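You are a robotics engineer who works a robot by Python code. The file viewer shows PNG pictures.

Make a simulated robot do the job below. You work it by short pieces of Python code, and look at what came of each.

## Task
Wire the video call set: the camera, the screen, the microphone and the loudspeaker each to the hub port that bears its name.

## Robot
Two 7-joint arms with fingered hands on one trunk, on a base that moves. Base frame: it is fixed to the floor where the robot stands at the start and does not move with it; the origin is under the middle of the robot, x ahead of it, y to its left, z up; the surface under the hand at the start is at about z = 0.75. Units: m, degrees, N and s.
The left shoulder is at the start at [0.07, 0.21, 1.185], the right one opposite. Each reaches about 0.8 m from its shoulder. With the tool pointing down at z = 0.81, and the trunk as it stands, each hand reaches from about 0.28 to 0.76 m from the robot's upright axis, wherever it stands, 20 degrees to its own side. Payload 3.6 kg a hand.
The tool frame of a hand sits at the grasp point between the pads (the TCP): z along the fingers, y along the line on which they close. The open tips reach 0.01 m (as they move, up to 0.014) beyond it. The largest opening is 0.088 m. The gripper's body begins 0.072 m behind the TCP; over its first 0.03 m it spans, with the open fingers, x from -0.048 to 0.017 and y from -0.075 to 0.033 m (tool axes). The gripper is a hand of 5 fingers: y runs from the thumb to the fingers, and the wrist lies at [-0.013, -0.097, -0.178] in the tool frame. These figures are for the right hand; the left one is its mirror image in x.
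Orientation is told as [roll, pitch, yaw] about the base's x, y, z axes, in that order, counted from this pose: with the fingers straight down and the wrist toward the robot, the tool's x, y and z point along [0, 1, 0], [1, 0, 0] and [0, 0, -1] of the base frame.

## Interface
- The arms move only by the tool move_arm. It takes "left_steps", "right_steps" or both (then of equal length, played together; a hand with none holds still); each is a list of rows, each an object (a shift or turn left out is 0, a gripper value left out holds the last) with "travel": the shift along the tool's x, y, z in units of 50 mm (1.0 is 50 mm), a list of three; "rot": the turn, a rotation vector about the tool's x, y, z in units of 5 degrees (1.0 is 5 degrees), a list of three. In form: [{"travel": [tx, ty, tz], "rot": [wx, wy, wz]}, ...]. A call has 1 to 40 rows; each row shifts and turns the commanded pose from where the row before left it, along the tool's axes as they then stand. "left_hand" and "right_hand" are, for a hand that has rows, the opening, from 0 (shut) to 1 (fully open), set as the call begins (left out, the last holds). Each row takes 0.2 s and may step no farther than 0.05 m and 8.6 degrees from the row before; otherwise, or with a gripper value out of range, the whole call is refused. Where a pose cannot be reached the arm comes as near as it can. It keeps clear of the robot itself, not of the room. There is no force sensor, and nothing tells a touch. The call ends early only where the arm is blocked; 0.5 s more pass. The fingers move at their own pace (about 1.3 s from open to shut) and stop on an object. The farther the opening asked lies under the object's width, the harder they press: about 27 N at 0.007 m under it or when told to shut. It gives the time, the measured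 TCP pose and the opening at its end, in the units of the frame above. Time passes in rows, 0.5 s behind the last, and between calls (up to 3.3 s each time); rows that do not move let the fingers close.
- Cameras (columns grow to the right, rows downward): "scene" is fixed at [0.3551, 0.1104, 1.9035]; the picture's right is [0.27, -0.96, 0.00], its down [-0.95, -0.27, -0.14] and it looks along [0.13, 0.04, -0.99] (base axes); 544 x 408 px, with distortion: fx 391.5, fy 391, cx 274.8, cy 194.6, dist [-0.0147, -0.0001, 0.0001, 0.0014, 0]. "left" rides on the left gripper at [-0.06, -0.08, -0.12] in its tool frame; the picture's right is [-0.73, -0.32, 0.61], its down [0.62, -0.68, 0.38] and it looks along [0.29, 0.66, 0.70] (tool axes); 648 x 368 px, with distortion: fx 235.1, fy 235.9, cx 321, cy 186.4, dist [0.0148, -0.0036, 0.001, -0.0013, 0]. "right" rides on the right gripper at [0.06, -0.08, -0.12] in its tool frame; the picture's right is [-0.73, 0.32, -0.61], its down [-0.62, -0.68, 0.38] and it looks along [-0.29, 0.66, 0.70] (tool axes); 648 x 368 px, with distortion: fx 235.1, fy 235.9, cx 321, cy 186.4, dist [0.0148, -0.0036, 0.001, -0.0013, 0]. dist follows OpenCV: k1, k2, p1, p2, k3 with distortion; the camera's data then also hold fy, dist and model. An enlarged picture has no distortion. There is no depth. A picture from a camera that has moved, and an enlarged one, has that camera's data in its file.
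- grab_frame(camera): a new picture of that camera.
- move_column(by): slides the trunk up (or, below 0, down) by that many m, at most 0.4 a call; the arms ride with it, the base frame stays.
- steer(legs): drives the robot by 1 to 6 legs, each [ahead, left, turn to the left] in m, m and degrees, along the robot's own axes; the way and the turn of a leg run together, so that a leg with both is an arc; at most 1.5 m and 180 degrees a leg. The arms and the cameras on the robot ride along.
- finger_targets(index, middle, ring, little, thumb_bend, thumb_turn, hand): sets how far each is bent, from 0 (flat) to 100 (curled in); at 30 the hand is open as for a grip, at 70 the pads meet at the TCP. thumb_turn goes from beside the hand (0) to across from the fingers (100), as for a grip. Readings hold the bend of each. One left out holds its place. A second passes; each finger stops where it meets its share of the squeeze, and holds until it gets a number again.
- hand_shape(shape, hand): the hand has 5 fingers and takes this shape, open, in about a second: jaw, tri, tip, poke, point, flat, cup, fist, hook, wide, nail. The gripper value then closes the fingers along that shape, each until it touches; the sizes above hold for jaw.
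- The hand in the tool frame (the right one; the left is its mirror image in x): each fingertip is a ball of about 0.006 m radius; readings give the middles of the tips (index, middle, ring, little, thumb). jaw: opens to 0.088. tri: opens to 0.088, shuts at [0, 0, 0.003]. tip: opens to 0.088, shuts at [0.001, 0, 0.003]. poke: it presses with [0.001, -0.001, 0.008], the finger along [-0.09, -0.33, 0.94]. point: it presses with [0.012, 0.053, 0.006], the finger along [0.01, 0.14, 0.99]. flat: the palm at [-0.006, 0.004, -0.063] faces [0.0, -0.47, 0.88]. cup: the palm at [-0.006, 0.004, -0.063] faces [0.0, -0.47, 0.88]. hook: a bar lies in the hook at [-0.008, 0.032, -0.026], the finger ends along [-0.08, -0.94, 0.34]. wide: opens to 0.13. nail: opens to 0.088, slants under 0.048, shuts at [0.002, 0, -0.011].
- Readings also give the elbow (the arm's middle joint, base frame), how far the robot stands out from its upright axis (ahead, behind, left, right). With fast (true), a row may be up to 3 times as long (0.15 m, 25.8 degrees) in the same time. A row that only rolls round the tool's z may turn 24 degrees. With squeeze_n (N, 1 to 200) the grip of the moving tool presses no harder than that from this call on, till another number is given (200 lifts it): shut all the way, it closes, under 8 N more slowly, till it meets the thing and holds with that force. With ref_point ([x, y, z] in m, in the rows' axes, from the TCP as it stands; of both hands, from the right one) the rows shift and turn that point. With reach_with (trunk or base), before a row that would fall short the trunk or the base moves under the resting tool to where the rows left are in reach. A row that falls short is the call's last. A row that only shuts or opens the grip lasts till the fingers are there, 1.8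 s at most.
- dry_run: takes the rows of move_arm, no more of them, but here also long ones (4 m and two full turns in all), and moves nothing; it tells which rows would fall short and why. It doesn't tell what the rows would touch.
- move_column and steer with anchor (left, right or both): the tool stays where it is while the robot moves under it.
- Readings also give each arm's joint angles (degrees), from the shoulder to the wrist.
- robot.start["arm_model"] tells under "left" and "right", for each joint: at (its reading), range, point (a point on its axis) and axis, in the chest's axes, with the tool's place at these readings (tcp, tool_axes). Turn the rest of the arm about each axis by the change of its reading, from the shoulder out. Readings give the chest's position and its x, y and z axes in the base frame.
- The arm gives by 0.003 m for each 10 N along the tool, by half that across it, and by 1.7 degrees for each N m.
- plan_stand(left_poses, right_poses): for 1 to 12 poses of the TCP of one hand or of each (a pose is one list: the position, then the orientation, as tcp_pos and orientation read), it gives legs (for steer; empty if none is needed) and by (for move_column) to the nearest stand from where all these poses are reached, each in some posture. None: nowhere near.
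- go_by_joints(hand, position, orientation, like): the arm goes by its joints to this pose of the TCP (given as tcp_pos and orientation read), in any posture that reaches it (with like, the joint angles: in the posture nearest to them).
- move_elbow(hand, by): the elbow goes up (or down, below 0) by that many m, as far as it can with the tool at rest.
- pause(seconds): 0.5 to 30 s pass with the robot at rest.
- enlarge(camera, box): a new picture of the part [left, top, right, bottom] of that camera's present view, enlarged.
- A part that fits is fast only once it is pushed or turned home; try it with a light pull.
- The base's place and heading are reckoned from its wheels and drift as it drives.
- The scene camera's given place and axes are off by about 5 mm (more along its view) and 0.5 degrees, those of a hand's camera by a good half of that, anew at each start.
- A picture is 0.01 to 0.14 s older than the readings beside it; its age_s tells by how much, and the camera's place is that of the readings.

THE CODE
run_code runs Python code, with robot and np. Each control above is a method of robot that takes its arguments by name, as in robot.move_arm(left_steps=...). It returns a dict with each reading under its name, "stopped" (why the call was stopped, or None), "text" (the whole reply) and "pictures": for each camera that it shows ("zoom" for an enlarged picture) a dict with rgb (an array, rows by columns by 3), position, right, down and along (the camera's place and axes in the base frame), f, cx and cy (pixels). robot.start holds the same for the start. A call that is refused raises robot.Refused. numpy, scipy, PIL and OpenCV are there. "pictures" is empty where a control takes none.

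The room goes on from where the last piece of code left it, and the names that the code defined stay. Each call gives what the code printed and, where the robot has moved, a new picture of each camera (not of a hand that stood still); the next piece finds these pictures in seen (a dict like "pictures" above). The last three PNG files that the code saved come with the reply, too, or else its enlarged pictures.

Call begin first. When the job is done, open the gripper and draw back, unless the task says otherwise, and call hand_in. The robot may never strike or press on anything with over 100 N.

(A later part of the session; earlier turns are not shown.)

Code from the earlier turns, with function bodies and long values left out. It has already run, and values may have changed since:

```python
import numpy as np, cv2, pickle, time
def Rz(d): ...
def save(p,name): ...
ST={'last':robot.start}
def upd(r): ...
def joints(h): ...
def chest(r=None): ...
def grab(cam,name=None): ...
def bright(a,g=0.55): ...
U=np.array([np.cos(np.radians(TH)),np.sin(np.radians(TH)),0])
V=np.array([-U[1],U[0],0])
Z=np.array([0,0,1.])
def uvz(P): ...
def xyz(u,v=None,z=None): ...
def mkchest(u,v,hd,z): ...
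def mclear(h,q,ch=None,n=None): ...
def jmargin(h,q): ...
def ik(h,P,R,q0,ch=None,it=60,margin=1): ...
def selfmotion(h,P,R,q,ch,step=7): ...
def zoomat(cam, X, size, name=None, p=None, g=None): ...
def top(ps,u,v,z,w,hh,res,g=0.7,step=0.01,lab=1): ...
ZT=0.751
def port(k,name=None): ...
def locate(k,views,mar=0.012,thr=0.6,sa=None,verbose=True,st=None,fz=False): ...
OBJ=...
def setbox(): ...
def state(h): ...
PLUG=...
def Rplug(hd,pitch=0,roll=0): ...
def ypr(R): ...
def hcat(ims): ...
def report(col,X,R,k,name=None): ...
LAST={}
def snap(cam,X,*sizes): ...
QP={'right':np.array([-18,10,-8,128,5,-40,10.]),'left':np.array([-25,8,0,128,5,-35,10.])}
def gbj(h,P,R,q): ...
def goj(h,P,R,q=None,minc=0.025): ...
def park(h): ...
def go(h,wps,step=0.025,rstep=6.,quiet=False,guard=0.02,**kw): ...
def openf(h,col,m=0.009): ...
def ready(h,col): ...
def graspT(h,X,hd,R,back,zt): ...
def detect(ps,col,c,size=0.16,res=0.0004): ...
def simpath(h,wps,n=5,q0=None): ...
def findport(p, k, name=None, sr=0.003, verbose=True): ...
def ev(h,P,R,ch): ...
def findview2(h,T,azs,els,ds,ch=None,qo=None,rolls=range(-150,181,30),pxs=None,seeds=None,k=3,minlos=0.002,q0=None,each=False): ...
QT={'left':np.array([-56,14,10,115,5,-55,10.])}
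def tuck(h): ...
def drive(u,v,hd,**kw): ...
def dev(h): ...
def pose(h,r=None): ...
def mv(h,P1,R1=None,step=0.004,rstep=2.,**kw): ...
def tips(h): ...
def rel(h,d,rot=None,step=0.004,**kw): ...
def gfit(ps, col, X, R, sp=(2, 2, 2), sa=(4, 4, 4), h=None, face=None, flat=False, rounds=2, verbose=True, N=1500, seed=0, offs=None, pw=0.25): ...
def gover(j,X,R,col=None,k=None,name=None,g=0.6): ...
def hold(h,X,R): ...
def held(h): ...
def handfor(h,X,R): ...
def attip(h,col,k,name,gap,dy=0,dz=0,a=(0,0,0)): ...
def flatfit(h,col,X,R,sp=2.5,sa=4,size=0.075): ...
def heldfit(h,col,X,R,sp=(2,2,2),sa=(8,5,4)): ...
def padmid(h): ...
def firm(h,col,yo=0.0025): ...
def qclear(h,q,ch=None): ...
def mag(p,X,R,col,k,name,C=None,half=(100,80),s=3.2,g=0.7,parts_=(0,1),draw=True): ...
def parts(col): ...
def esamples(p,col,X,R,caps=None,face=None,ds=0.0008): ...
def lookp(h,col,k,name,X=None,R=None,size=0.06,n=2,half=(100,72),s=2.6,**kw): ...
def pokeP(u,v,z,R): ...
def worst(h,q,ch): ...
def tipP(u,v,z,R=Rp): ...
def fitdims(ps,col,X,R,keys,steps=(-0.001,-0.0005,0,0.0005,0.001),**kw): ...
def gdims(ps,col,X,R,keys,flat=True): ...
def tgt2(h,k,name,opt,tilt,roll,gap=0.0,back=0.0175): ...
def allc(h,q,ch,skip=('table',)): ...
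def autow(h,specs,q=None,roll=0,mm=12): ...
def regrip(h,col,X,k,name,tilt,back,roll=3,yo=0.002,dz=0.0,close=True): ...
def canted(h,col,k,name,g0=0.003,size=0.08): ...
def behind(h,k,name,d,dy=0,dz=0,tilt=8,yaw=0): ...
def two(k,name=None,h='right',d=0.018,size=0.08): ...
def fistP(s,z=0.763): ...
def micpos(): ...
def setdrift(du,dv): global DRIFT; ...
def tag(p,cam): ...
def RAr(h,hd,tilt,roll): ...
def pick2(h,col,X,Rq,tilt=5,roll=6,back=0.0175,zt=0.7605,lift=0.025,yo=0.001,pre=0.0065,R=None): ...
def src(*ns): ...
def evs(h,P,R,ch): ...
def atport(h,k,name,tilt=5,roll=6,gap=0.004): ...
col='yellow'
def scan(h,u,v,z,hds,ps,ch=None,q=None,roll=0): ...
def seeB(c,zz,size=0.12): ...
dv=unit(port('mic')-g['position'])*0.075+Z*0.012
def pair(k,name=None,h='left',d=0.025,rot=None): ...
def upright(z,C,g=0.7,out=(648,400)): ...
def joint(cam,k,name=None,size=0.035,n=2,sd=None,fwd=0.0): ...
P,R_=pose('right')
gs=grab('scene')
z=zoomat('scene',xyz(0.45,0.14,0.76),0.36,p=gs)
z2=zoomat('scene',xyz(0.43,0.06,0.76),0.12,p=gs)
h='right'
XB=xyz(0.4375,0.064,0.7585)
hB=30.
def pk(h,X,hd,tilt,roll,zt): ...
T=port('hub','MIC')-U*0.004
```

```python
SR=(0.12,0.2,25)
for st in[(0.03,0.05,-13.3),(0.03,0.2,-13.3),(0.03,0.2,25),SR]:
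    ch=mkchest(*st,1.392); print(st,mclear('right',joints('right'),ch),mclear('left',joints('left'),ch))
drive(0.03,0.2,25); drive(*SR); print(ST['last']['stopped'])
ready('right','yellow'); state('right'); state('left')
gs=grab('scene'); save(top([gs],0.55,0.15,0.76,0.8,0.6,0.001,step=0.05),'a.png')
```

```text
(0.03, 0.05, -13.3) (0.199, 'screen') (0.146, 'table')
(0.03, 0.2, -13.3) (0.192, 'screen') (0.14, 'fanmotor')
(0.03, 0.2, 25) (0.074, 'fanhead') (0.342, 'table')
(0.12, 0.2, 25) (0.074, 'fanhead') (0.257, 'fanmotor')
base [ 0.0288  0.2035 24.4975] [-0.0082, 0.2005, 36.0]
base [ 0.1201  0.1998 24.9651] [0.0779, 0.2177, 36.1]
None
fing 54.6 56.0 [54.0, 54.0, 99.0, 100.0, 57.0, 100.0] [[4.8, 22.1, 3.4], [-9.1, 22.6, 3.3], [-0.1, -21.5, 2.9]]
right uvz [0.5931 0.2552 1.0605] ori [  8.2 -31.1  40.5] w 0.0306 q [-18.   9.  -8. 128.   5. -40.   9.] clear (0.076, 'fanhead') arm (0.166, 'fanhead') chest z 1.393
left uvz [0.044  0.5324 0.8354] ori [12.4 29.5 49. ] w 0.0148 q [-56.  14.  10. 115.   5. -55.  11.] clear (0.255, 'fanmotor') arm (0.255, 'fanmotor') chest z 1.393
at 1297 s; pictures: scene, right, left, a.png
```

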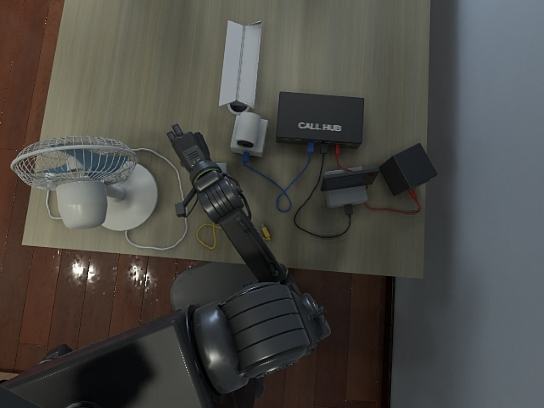

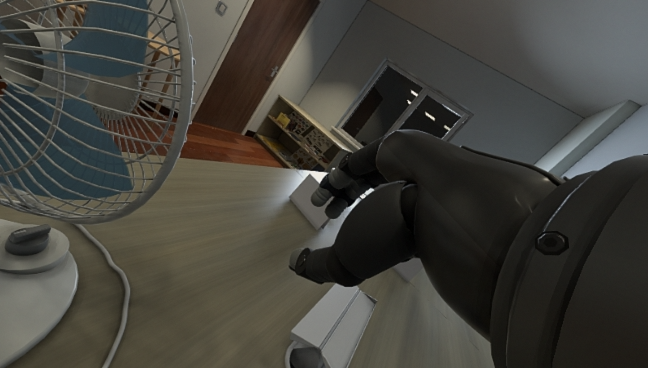

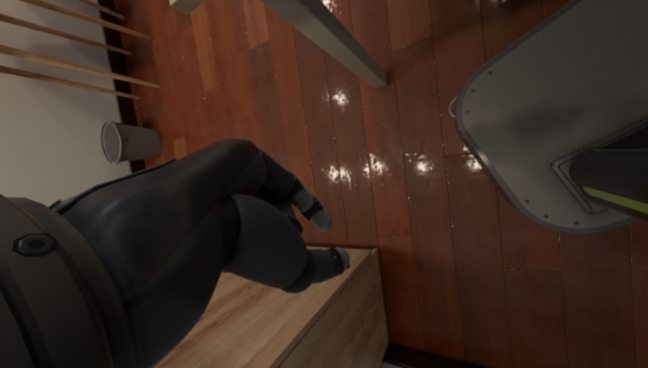

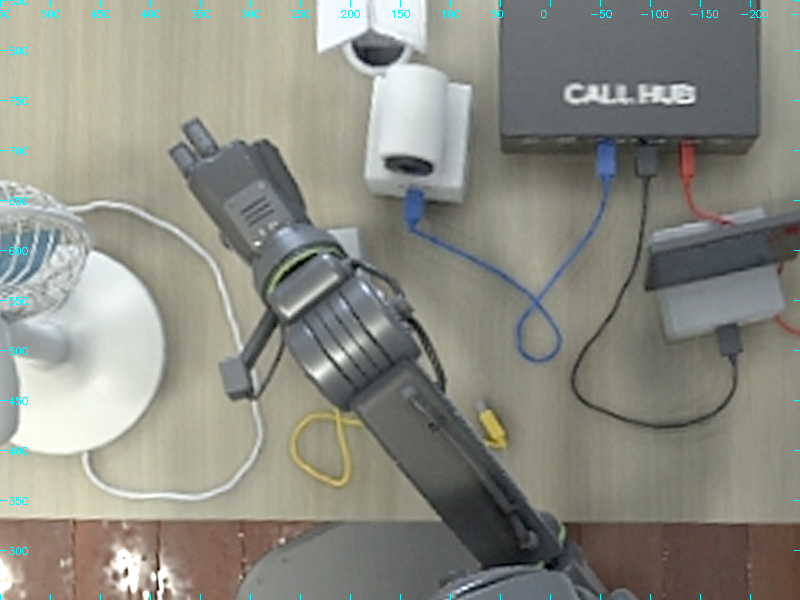

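```python
YF=dict(PLUG['yellow']); YS=dict(YF,w=YF['h'],h=YF['w'],tw=YF['th'],th=YF['tw'])
PLUG['yellow']=YS
P,R=pk(h,XB,hB,5,3,0.763); e=ev(h,P+Z*0.045,R,chest()); print(e)
qs=np.array([-29,-5,-5,95,-55,-63,116.]); q=ik(h,P+Z*0.045,R,qs)[0]; print(q,jmargin(h,q))
goj(h,P+Z*0.045,R,q,minc=0.025); openf(h,col,0.005)
g=grab('right'); bl=detect([g],col,XB); st=locate('hub',[snap('right',port('hub'),0.3)])
X,Rq,im=flatfit(h,col,bl[0][0],Rplug(bl[0][1]),sp=3); save(im,'a.png')
```

```text
(12.930027866695411, 0.173, array([-34.0832, -10.07  ,  -1.2731,  99.0422, 125.1958,  64.0342, -73.8007]))
[-33.8415  -5.7541  -5.1421  99.0378 -52.3601 -67.6678 109.1608] 13.332237011822642
right goj legs 1 (0.044, 'body') uvz [0.422  0.0553 0.808 ] q [-34.  -1.  -9. 100. -50. -71. 113.] dq 5 (0.049, 'table')
blobs [([0.438, 0.063], 14)]
hub [ 0.6919 -0.0751 -0.6476] moved mm [-4.1 -0.1] deg -0.50 dz -0.0 SPK/0:0.68,0.1 HEA/0:0.73,0.1
gfit 283 [258] [0.4377 0.0665 0.7585] [30.3 -0.  -0. ] moved [0.1 3.2 0. ] [-0.   0.  16.2] offs
at 1300 s; pictures: scene, right, a.png
```

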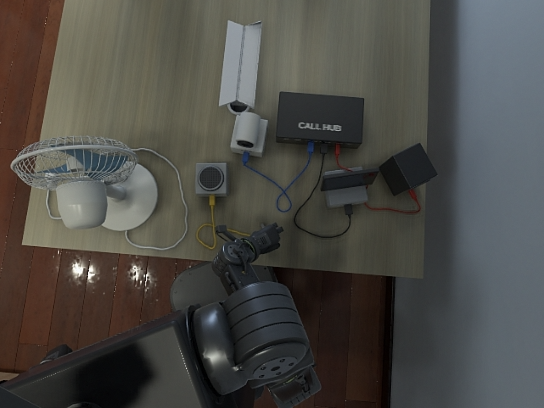

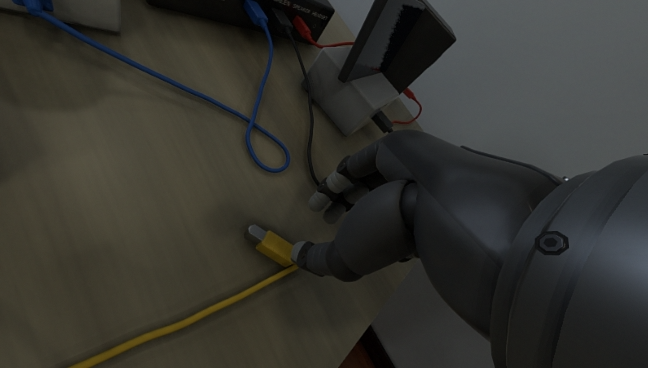

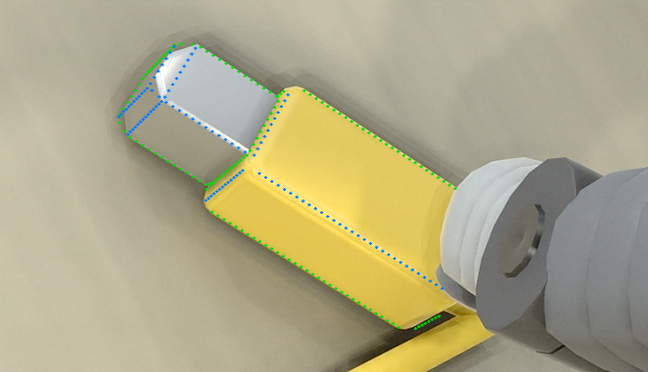

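```python
setdrift(-0.003,-0.006)
upd(robot.finger_targets(thumb_bend=35,hand=h)); tp=np.array(tips(h))/1000; print(tp)
hd=ypr(Rq)[0]; d=Rz(hd)@U; l=Rz(hd)@V; Rh=RAr(h,hd,0,-10); fm=(tp[0]+tp[1])/2
C0=np.r_[(X-d*0.014)[:2],ZT]
def fp(lat,hz): return C0+l*lat/1000+Z*hz/1000-Rh@fm,Rh
W=[fp(-17,45),fp(-17,25),fp(-16,11)]; simpath(h,W+[fp(5,22)])
go(h,W[:2],step=0.006,rstep=2); mv(h,*W[2],0.003); print(dev(h))
zz=lambda: bright(zoomat(h,C0+Z*0.008+l*0.006,0.09))
a=zz()
mv(h,*fp(-13,11),0.001); mv(h,*fp(-5,17),0.001); b=zz()
mv(h,*fp(1,20),0.001); mv(h,*fp(5,21),0.001); c=zz()
mv(h,*fp(0,45),0.005); save(np.vstack([hcat([a,b]),hcat([c,zz()])]),'a.png')
```

```text
[[ 0.0042  0.0188  0.003 ]
 [-0.0088  0.0181  0.0026]
 [-0.0037 -0.045   0.0012]]
[0.427 0.061 0.802] [-31.   1.  -5. 102. -30. -73.  98.] m8 (0.113, 'mic') err 0.0000
[0.427 0.061 0.782] [-29.   1.  -5.  97. -30. -70. 100.] m11 (0.097, 'mic') err 0.0000
[0.427 0.062 0.768] [-28.   1.  -5.  93. -31. -68. 102.] m13 (0.086, 'mic') err 0.0000
[0.416 0.08  0.779] [-29.  -1.  -7.  96. -33. -71. 102.] m10 (0.088, 'mic') err 0.0000
right at uvz [0.4272 0.0612 0.782 ] err mm [-0. -0.  0.] q [-30.   1.  -4.  98. -30. -70. 100.] (0.158, 'mic')
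(array([-0.5, -0.1,  0.2]), array([ 0.  ,  0.  , -0.05]))
at 1312 s; pictures: scene, right, a.png
```

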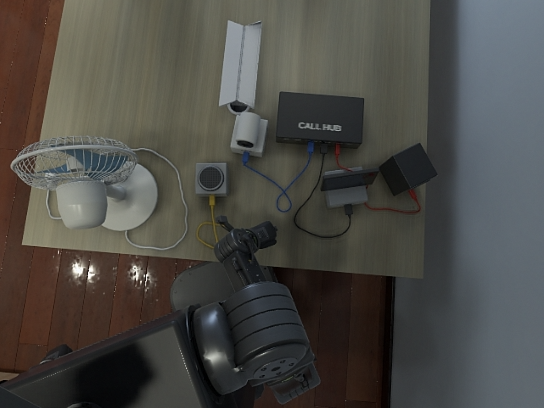

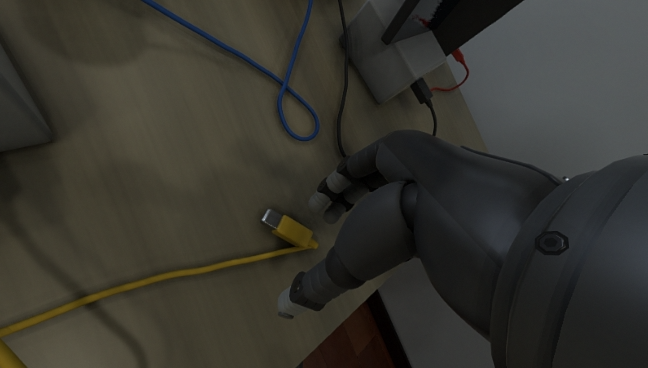

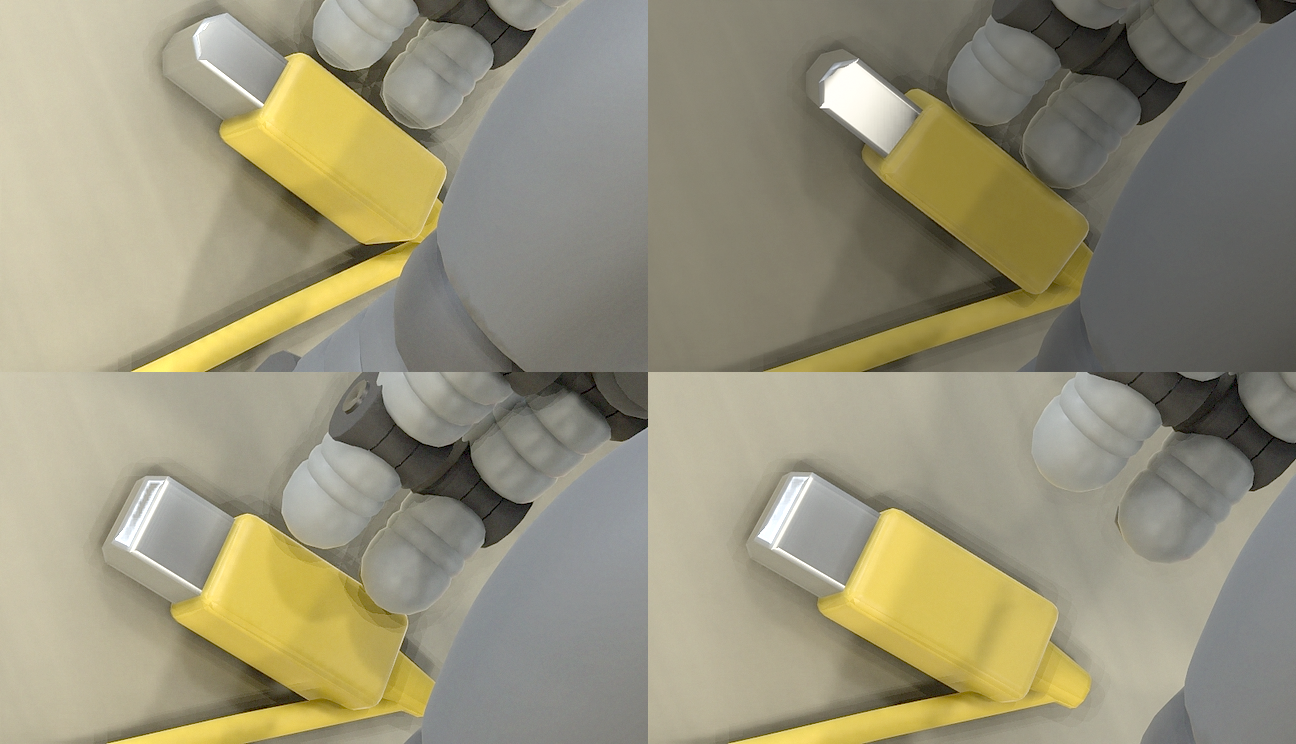

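```python
PLUG['yellow']=YF; openf(h,col,0.005)
Xn=X+l*0.0135; Xn[2]=ZT+0.006
P,R=pk(h,Xn,hd+5,5,3,0.763); go(h,[(P+Z*0.04,R)],step=0.005,rstep=2)
X1,R1,im=flatfit(h,col,Xn,Rplug(hd+5),sp=3)
zs=zoomat('scene',X1,0.12); z=zoomat(h,X1-R1[:,0]*0.01,0.075)
X2,R2=gfit([z],col,X1,R1,(1,1,1),(8,4,2),h=h,N=800); save(hcat([im,gover(0,X2,R2)]),'a.png'); print(joints(h))
```

```text
right at uvz [0.4162 0.0681 0.803 ] err mm [-0.  0.  0.] q [-35.  -1. -11.  99. -52. -68. 111.] (0.17, 'table')
gfit 309 [256] [0.4297 0.0804 0.7571] [36.1  0.   0. ] moved [0.4 2.5 0. ] [ 0.  -0.   0.8] offs 
gfit 330 [256] [0.43   0.0797 0.7556] [35.  -2.2  0.3] moved [-0.2 -0.7 -1.5] [ 0.3  2.2 -1.1] offs 
[-34.6  -1.  -10.9  99.1 -51.5 -68.5 111. ]
at 1315 s; pictures: scene, right, a.png
```

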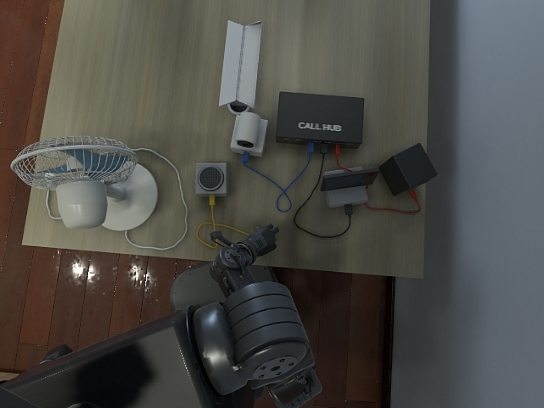

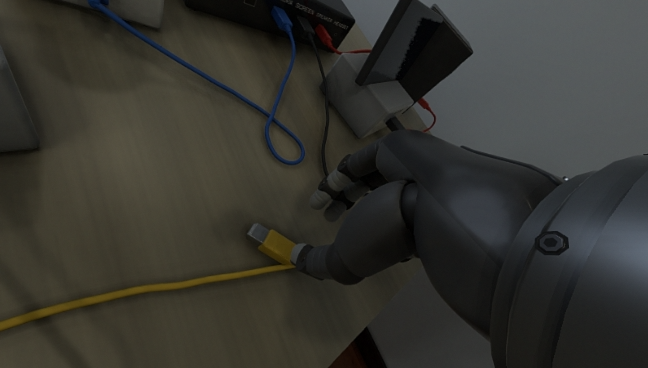

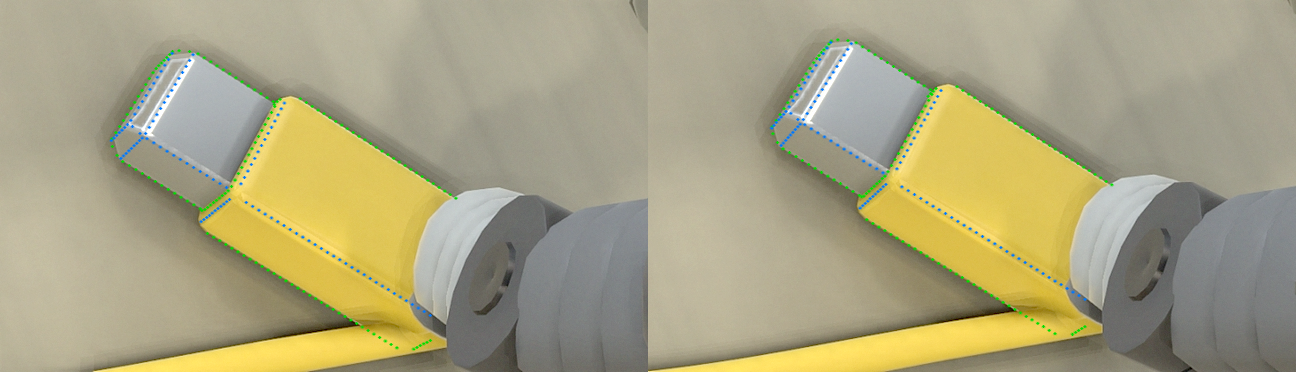

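```python
upd(robot.finger_targets(thumb_bend=47,hand=h)); tp=np.array(tips(h))/1000; print(tp)
hd=ypr(R1)[0]; d=Rz(hd)@U; l=Rz(hd)@V; Rh=RAr(h,hd,3,4)
def th(back,lat,hz): return np.r_[(X1-d*back/1000+l*lat/1000)[:2],ZT+hz/1000]-Rh@tp[2],Rh
W=[th(-3,29,35),th(-3,29,15),th(-3,29,7.3),th(26,29,7.3)]; simpath(h,W)
go(h,W[:2],step=0.006,rstep=2); mv(h,*W[2],0.002); print(dev(h))
zz=lambda: bright(zoomat(h,X1-d*0.015+l*0.01,0.12)); a=zz()
mv(h,*W[3],0.002); print(dev(h)); mv(h,*th(22,29,9),0.002); mv(h,*th(12,29,45),0.005); save(hcat([a,zz()]),'a.png')
```

```text
[[ 0.0048  0.0199  0.0032]
 [-0.0088  0.0201  0.0036]
 [-0.002  -0.0325  0.0024]]
[0.436 0.081 0.791] [-28.  -2. -11.  92. -52. -70. 110.] m11 (0.102, 'mic') err 0.0002
[0.436 0.081 0.771] [-26.  -2. -11.  87. -53. -68. 113.] m13 (0.089, 'mic') err 0.0000
[0.436 0.081 0.763] [-26.  -2. -11.  84. -53. -67. 114.] m14 (0.084, 'mic') err 0.0000
[0.412 0.064 0.763] [-30.  -1. -11.  87. -54. -65. 116.] m16 (0.088, 'mic') err 0.0000
right at uvz [0.4356 0.0807 0.7708] err mm [-0.  0.  0.] q [-27.  -2. -11.  87. -52. -68. 113.] (0.136, 'table')
(array([ 0.1, -0.8,  1.8]), array([0.08, 0.06, 0.11]))
(array([0.6, 0.3, 1.7]), array([ 0.22,  0.04, -0.09]))
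at 1326 s; pictures: scene, right, a.png
```

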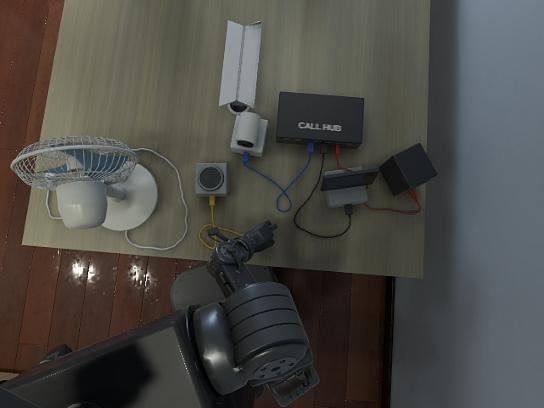

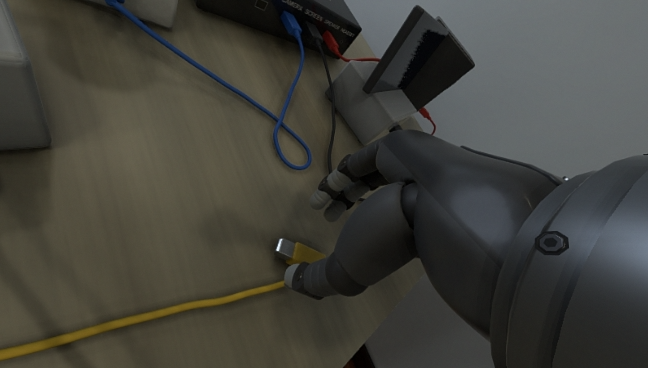

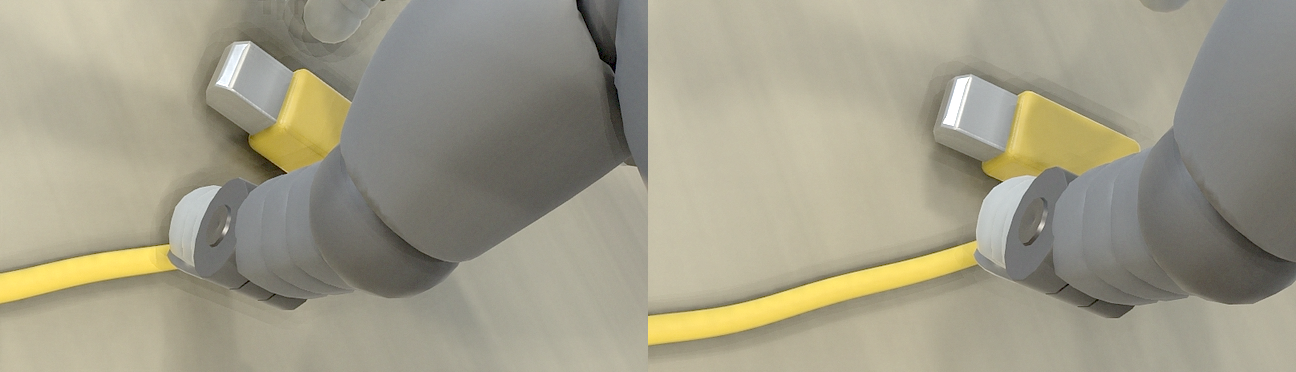

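```python
openf(h,col,0.005)
Xn=X1-d*0.012+l*0.002
P,R=pk(h,Xn-d*0.012,45,5,3,0.763); go(h,[(P+Z*0.04,R)],step=0.005,rstep=2)
g=grab(h); bl=detect([g],col,Xn)
X1,R1,im=flatfit(h,col,Xn,Rplug(48),sp=4,sa=8)
z=LAST['pp'][0]; save(hcat([im,top([z],*uvz(X1-R1[:,0]*0.015)[:2],0.756,0.07,0.07,0.00018,step=0.01,lab=2)]),'a.png')
```

```text
right at uvz [0.3965 0.0554 0.803 ] err mm [0. 0. 0.] q [-39.   8. -17. 101. -50. -65. 113.] (0.171, 'table')
blobs [([0.398, 0.045], -126)]
gfit 319 [273] [0.4176 0.0677 0.757 ] [45.7  0.  -0. ] moved [-6.2 -4.  -0. ] [-0.  -0.  -2.3] offs
at 1329 s; pictures: scene, right, a.png
```

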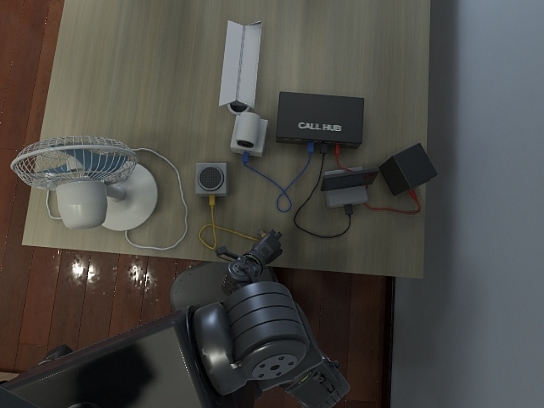

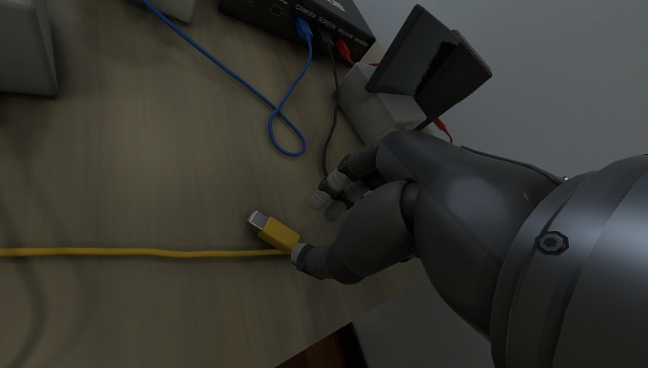

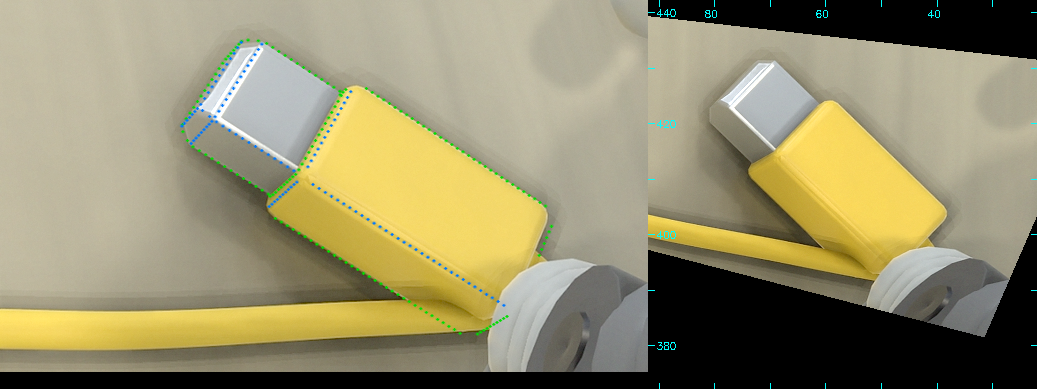

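```python
hd=ypr(R1)[0]; E=X1-R1[:,0]*0.042
for a_ in(0,8,15):
    for ro in(0,4): print(a_,ro,evs(h,*pk(h,E+Rz(a_)@U*0.042,a_,5,ro,0.762),chest()))
tp=np.array(tips(h))/1000
def tha(a_,hz,r=0.047):
    Rh=RAr(h,(a_-15)*0.5+20,3,2); return np.r_[(E+Rz(a_)@U*r)[:2],ZT+hz/1000]-Rh@tp[2],Rh
W=[tha(hd+20,35),tha(hd+20,15),tha(hd+20,7.3)]+[tha(a_,7.3) for a_ in np.linspace(hd+12,8+14.5,5)]; q=simpath(h,W)
```

```text
0 0 m8 arm0.124 [-24, -14, 8, 85, -49, -73, 125] {}
0 4 m5 arm0.117 [-22, -17, 11, 82, 123, 72, -54] {}
8 0 m11 arm0.132 [-26, -11, 4, 87, -50, -70, 122] {}
8 4 m9 arm0.125 [-25, -12, 4, 84, -55, -72, 125] {}
15 0 m13 arm0.132 [-28, -9, 2, 87, -50, -67, 120] {}
15 4 m11 arm0.125 [-27, -10, 1, 85, -55, -69, 123] {}
[0.42  0.067 0.789] [-33.   7. -16.  96. -47. -66. 109.] m15 (0.123, 'mic') err 0.0001
[0.42  0.067 0.769] [-31.   6. -17.  90. -48. -64. 112.] m17 (0.115, 'mic') err 0.0000
[0.42  0.067 0.761] [-30.   6. -17.  88. -48. -63. 113.] m18 (0.111, 'mic') err 0.0000
[0.425 0.063 0.761] [-29.   5. -15.  88. -48. -65. 114.] m16 (0.101, 'mic') err 0.0000
[0.43  0.058 0.761] [-28.   4. -13.  87. -47. -66. 115.] m15 (0.091, 'mic') err 0.0000
[0.434 0.052 0.761] [-27.   3. -12.  87. -46. -68. 116.] m13 (0.083, 'mic') err 0.0000
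[0.437 0.045 0.761] [-26.   2. -10.  86. -45. -70. 117.] m11 (0.077, 'mic') err 0.0000
[0.438 0.038 0.761] [-25.   1.  -8.  86. -44. -71. 118.] m10 (0.073, 'mic') err 0.0000
at 1329 s; pictures: none, as the robot has not moved
```

```python
go(h,W[:2],step=0.006,rstep=2); mv(h,*W[2],0.002); print(dev(h))
for w in W[3:]: mv(h,*w,0.002,1.5)
P,R=pose(h); mv(h,P+Z*0.012+V*0.003,R,0.003)
Xn=E+Rz(10)@U*0.042
P,R=pk(h,Xn-Rz(10)@U*0.01,20,5,0,0.763); simpath(h,[(P+Z*0.035,R)]); go(h,[(P+Z*0.035,R)],step=0.005,rstep=2)
X1,R1,im=flatfit(h,col,Xn,Rplug(10),sp=4,sa=10)
z=LAST['pp'][0]; save(hcat([im,top([z],*uvz(X1-R1[:,0]*0.015)[:2],0.756,0.07,0.07,0.00018,step=0.01,lab=2)]),'a.png')
```

```text
right at uvz [0.4203 0.0668 0.7688] err mm [-0. -0.  0.] q [-30.   9. -19.  91. -47. -66. 114.] (0.138, 'table')
(array([ 0.4,  0.5, -0.6]), array([-0.14, -0.14, -0.16]))
[0.403 0.037 0.798] [-34.   2. -10.  99. -42. -76. 121.] m5 (0.089, 'mic') err 0.0002
right at uvz [0.4031 0.0371 0.798 ] err mm [-0. -0. -0.] q [-34.   3. -11.  99. -42. -77. 122.] (0.17, 'table')
gfit 388 [268] [0.4278 0.045  0.757 ] [3.5 0.  0. ] moved [-1.8  0.4 -0. ] [ 0.  -0.  -6.5] offs
at 1342 s; pictures: scene, right, a.png
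```

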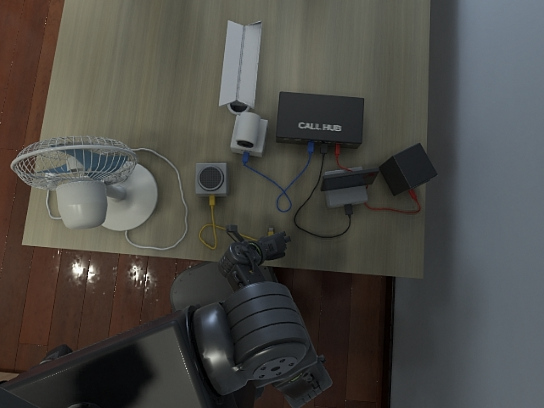

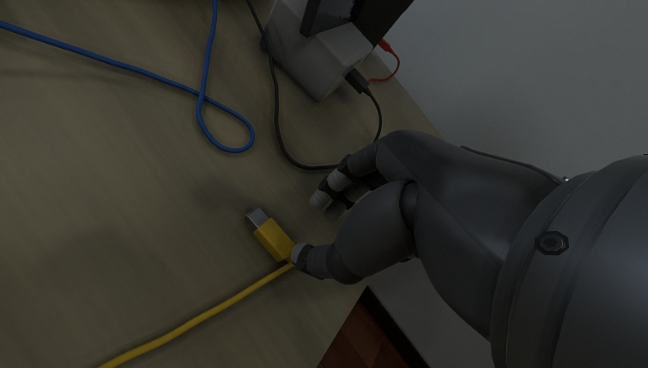

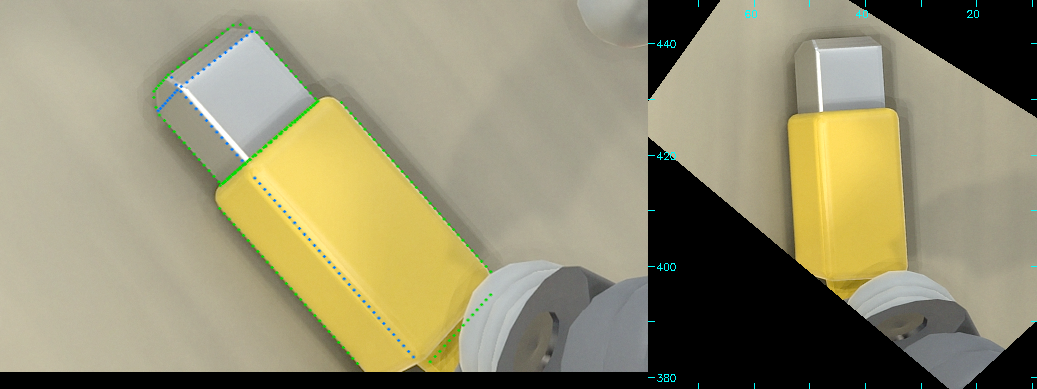

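```python
P,R=pk(h,X1,ypr(R1)[0],5,2,0.761); P=P+Z*0.022
q=ik(h,P,R,np.array([-26,-12,6,88,-50,-72,122.]))[0]; sm=[x for x in selfmotion(h,P,R,q,chest(),step=4) if x[4]<0 and x[4]>-100]
qb=max(sm,key=lambda x:min(x[5]+81,x[1]+23-2)); print(qb.round(0),qclear(h,qb))
gbj(h,P,R,qb); print(joints(h),dev(h))
X1,R1,im=flatfit(h,col,X1,R1,sp=1.5,sa=2)
X,Rq=pick2(h,col,X1,R1,roll=2,zt=0.761,lift=0.02)
X,Rq,im2=heldfit(h,col,X,Rq); print(uvz(X),ypr(Rq),joints(h)); save(hcat([im,im2]),'a.png')
```

```text
[-26. -14.   5.  90. -52. -75. 122.] (0.023, 'table')
[-26.6  -7.2  -2.4  90.7 -46.1 -80.9 127.4] (array([-0.2, -1.1, -0.2]), array([-0.1 , -0.01, -0.21]))
gfit 334 [242] [0.4286 0.0442 0.757 ] [ 3.4 -0.   0. ] moved [ 0.8 -0.8 -0. ] [ 0.   0.  -0.1] offs 
down (array([0.1, 0.4, 1. ]), array([-0.21,  0.09,  0.11])) [[4.8, 19.9, 3.2], [-8.5, 20.3, 2.6], [0.7, -18.7, 2.2]]
fing 63.3 63.8 [63.0, 63.0, 99.0, 100.0, 62.0, 100.0] [[4.7, 12.7, 3.8], [-8.9, 13.1, 4.0], [1.2, -15.3, 1.8]]
fing 68.9 66.3 [65.0, 68.0, 99.0, 100.0, 65.0, 100.0] [[5.1, 8.8, 4.9], [-9.2, 8.2, 3.5], [0.5, -13.4, 3.1]]
(array([0.1, 0.3, 1.4]), array([-0.2 , -0.01,  0.12]))
right rel [ 0.  0. 20.] -> [0.4109 0.0423 0.781 ] dev (array([-0.2,  0.8,  0.9]), array([-0.21,  0.09,  0.11]))
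[[5.1, 8.8, 4.9], [-9.2, 8.2, 3.5], [0.5, -13.4, 3.1]]
gfit 232 [233] [0.4287 0.046  0.7747] [ 0.3 -4.3  1.4] moved [ 0.1  0.1 -0.8] [ 1.5  4.3 -3.2] offs 
in tool [17.3 -2.9  7.8]
[0.4287 0.046  0.7747] [ 0.2758 -4.3037  1.3791] [-26.6  -6.1  -3.1  90.3 -45.1 -81.2 128.1]
at 1349 s; pictures: scene, right, a.png
```

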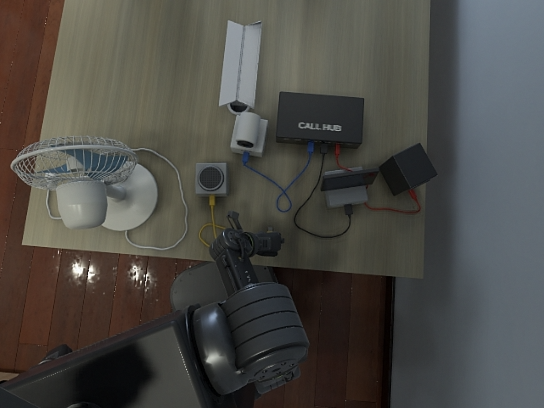

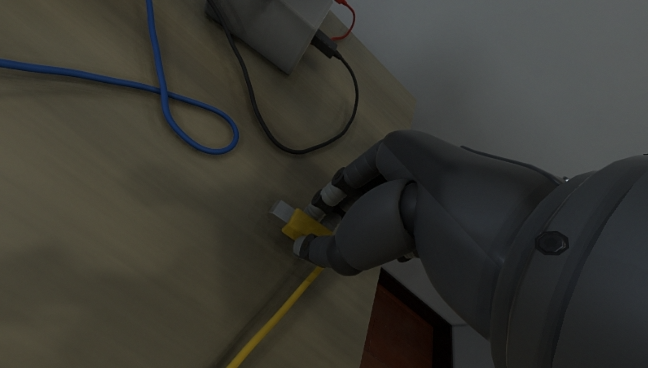

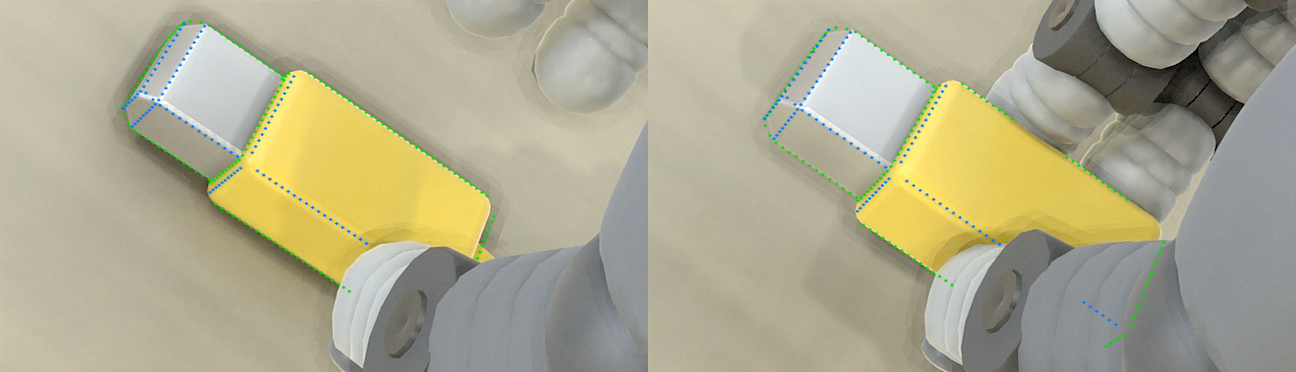

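```python
W=[handfor(h,xyz(0.45,0.045,0.795),Rplug(25,-2,2)),handfor(h,xyz(0.54,0.01,0.805),Rplug(20,-2,2))]
W2=[handfor(h,xyz(0.6,-0.008,0.80),Rplug(10,-1,1)),attip(h,col,'hub','MIC',55,4,8,(5,0,0)),attip(h,col,'hub','MIC',14),attip(h,col,'hub','MIC',-9)]
simpath(h,W+W2)
go(h,W,step=0.006,rstep=2); print(tips(h))
gs=grab('scene'); z=zoomat('scene',xyz(0.47,0.16,0.76),0.3,p=gs); save(top([gs,z],0.52,0.12,0.76,0.44,0.4,0.0006,step=0.05),'a.png')
```

```text
[0.435 0.034 0.801] [-33.   4.  -9.  99. -43. -70. 116.] m11 (0.095, 'mic') err 0.0000
[0.524 0.    0.811] [-22.   8.  -1.  94. -34. -73. 109.] m8 (0.058, 'screen') err 0.0000
[ 0.583 -0.015  0.805] [-10.   8.   3.  82. -33. -76. 112.] m5 (0.03, 'cambarrel') err 0.0000
[ 0.609 -0.018  0.798] [ -3.   8.   4.  73. -35. -76. 117.] m5 (0.013, 'cambarrel') err 0.0001
[ 0.65  -0.019  0.79 ] [  8.   8.   5.  59. -35. -74. 120.] m7 (0.009, 'cambarrel') err 0.0000
[ 0.673 -0.019  0.79 ] [ 13.   9.   5.  51. -35. -72. 121.] m9 (0.003, 'hub') err 0.0001
right at uvz [0.5243 0.0004 0.8106] err mm [ 0. -0.  0.] q [-22.  11.  -4.  95. -32. -74. 111.] (0.143, 'mic')
[[5.1, 8.8, 4.9], [-8.2, 8.0, 2.7], [0.5, -13.4, 3.1]]
at 1356 s; pictures: scene, right, a.png
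```

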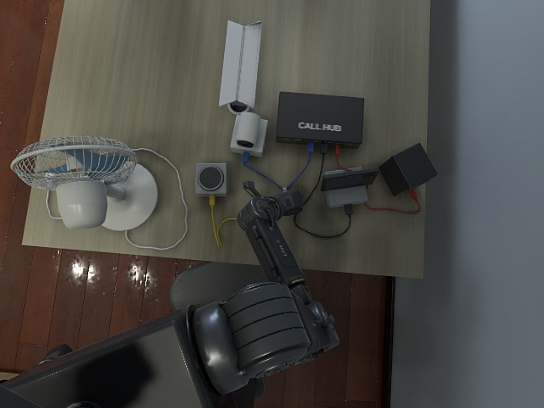

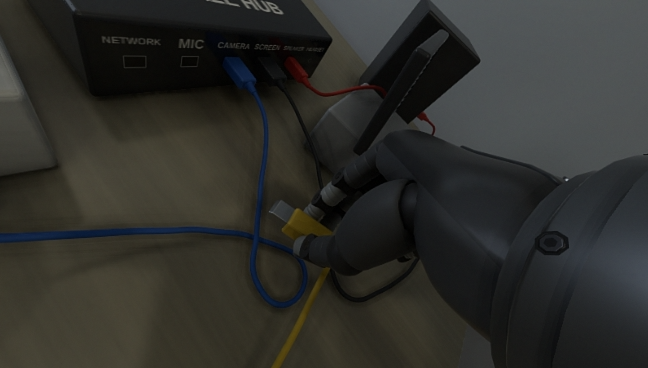

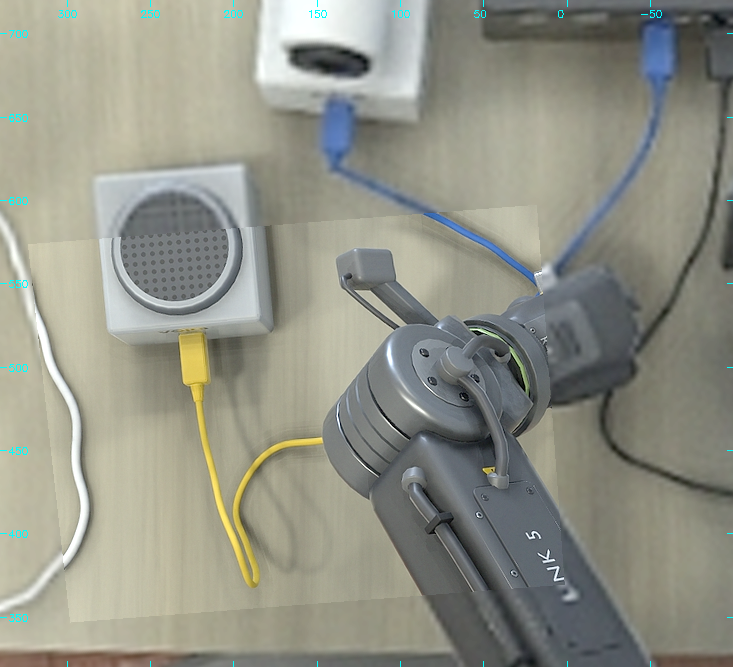

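```python
vh=snap('right',port('hub'),0.3); vh2=snap('right',port('hub','MIC'),0.13); st=locate('hub',[vh,vh2])
X,R=held(h); X,R,im=heldfit(h,col,X,R); print(uvz(X),ypr(R))
src('spheres','setbox')
for gp in(55,14,-9):
    P,R=attip(h,col,'hub','MIC',gp); c=P+R@np.array([0.06,-0.08,-0.12]); print(gp,uvz(c))
z=zoomat('scene',xyz(0.69,0.11,0.865),0.2); save(top([z],0.69,0.11,0.865,0.16,0.14,0.00025,step=0.01,lab=2),'a.png')
```

```text
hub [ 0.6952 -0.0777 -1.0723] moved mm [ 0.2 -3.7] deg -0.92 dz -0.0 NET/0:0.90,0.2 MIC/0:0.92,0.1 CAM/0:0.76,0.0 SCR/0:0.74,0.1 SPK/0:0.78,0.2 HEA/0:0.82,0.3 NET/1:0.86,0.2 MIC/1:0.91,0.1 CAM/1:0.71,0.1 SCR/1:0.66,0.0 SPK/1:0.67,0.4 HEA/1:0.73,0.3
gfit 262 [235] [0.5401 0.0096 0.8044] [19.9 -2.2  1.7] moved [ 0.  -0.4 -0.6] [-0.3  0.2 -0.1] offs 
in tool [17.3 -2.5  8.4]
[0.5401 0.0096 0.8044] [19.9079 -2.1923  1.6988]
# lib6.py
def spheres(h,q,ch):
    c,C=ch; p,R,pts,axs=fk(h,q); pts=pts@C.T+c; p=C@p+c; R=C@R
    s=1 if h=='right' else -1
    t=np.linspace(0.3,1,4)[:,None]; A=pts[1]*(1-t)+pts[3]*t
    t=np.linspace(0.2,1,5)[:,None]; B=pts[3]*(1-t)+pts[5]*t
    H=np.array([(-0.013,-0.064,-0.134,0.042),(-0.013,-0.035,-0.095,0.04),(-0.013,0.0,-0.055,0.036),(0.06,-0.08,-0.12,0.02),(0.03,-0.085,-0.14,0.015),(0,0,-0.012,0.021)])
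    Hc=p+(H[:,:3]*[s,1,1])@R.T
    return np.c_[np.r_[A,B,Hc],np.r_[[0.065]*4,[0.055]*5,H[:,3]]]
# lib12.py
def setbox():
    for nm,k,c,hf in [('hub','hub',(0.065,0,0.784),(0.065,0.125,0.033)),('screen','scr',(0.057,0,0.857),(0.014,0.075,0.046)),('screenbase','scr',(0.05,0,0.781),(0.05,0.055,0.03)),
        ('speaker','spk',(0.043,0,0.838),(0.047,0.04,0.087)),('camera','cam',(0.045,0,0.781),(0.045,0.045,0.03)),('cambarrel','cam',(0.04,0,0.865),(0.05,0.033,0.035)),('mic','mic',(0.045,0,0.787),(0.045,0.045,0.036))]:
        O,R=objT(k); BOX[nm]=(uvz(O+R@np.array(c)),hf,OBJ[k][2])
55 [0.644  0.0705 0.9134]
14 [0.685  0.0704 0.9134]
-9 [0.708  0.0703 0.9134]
at 1356 s; pictures: a.png
```

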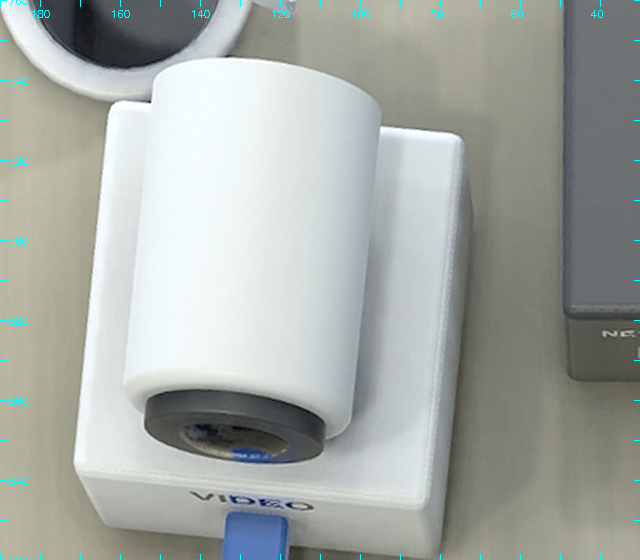

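```python
OBJ['hub']=np.r_[st[:2],-0.9]; OBJ['mic']=np.array([0.5215,0.2185,4.0]); OBJ['cam']=np.array([0.6535,0.130,-6.3]); setbox()
W=[handfor(h,xyz(0.59,-0.008,0.80),Rplug(10,-1,1)),attip(h,col,'hub','MIC',68,2,8,(5,0,0))]
simpath(h,W); go(h,W,step=0.005,rstep=2)
X,R=held(h); X,R,im=heldfit(h,col,X,R); report(col,X,R,'hub','MIC')
vh3=snap('right',port('hub','MIC'),0.1); st=locate('hub',[vh2,vh3],sa=0.5); c,s=findport(vh3[1],'hub','MIC',0.004); print(uvz(c)*1000)
gs=grab('scene'); z=zoomat('scene',xyz(0.47,0.16,0.76),0.3,p=gs)
save(hcat([im,bright(vh3[1])]),'a.png'); save(top([gs,z],0.52,0.12,0.76,0.44,0.4,0.0008,step=0.05),'b.png')
```

```text
[ 0.573 -0.014  0.806] [-12.  10.   0.  84. -31. -77. 115.] m4 (0.035, 'screen') err 0.0000
[ 0.597 -0.022  0.798] [ -6.   9.   2.  76. -33. -77. 119.] m4 (0.019, 'cambarrel') err 0.0001
right at uvz [ 0.5972 -0.0218  0.7981] err mm [ 0. -0. -0.] q [ -6.  10.   2.  77. -32. -78. 118.] (0.065, 'cambarrel')
gfit 259 [253] [ 0.6149 -0.0182  0.7914] [ 0.3 -5.4 -1.1] moved [-0.4 -0.7 -1.1] [-0.9  5.5 -3.7] offs 
in tool [16.7 -1.8  9.4]
TIP (in,left,up) mm [-68.32   0.37   5.72] FRONT [-81.25   0.09   6.95] ypr [ 1.2 -5.4 -1.1]
hub [ 0.6956 -0.0784 -1.0999] moved mm [ 0.3 -0.7] deg -0.20 dz -0.0 NET/0:0.87,0.4 MIC/0:0.91,0.4 CAM/0:0.72,0.5 SCR/0:0.66,0.4 SPK/0:0.67,0.8 HEA/0:0.73,0.6 NET/1:0.85,0.3 MIC/1:0.88,0.3 CAM/1:0.62,0.3 t1/1:0.95,0.5 t2/1:0.93,0.5 t3/1:0.88,0.5 t4/1:0.85,0.6
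port hub MIC right off mm [0.25 0.79] score 0.40
[ 0.183  -0.6215  0.5131]
at 1361 s; pictures: scene, right, a.png, b.png
```

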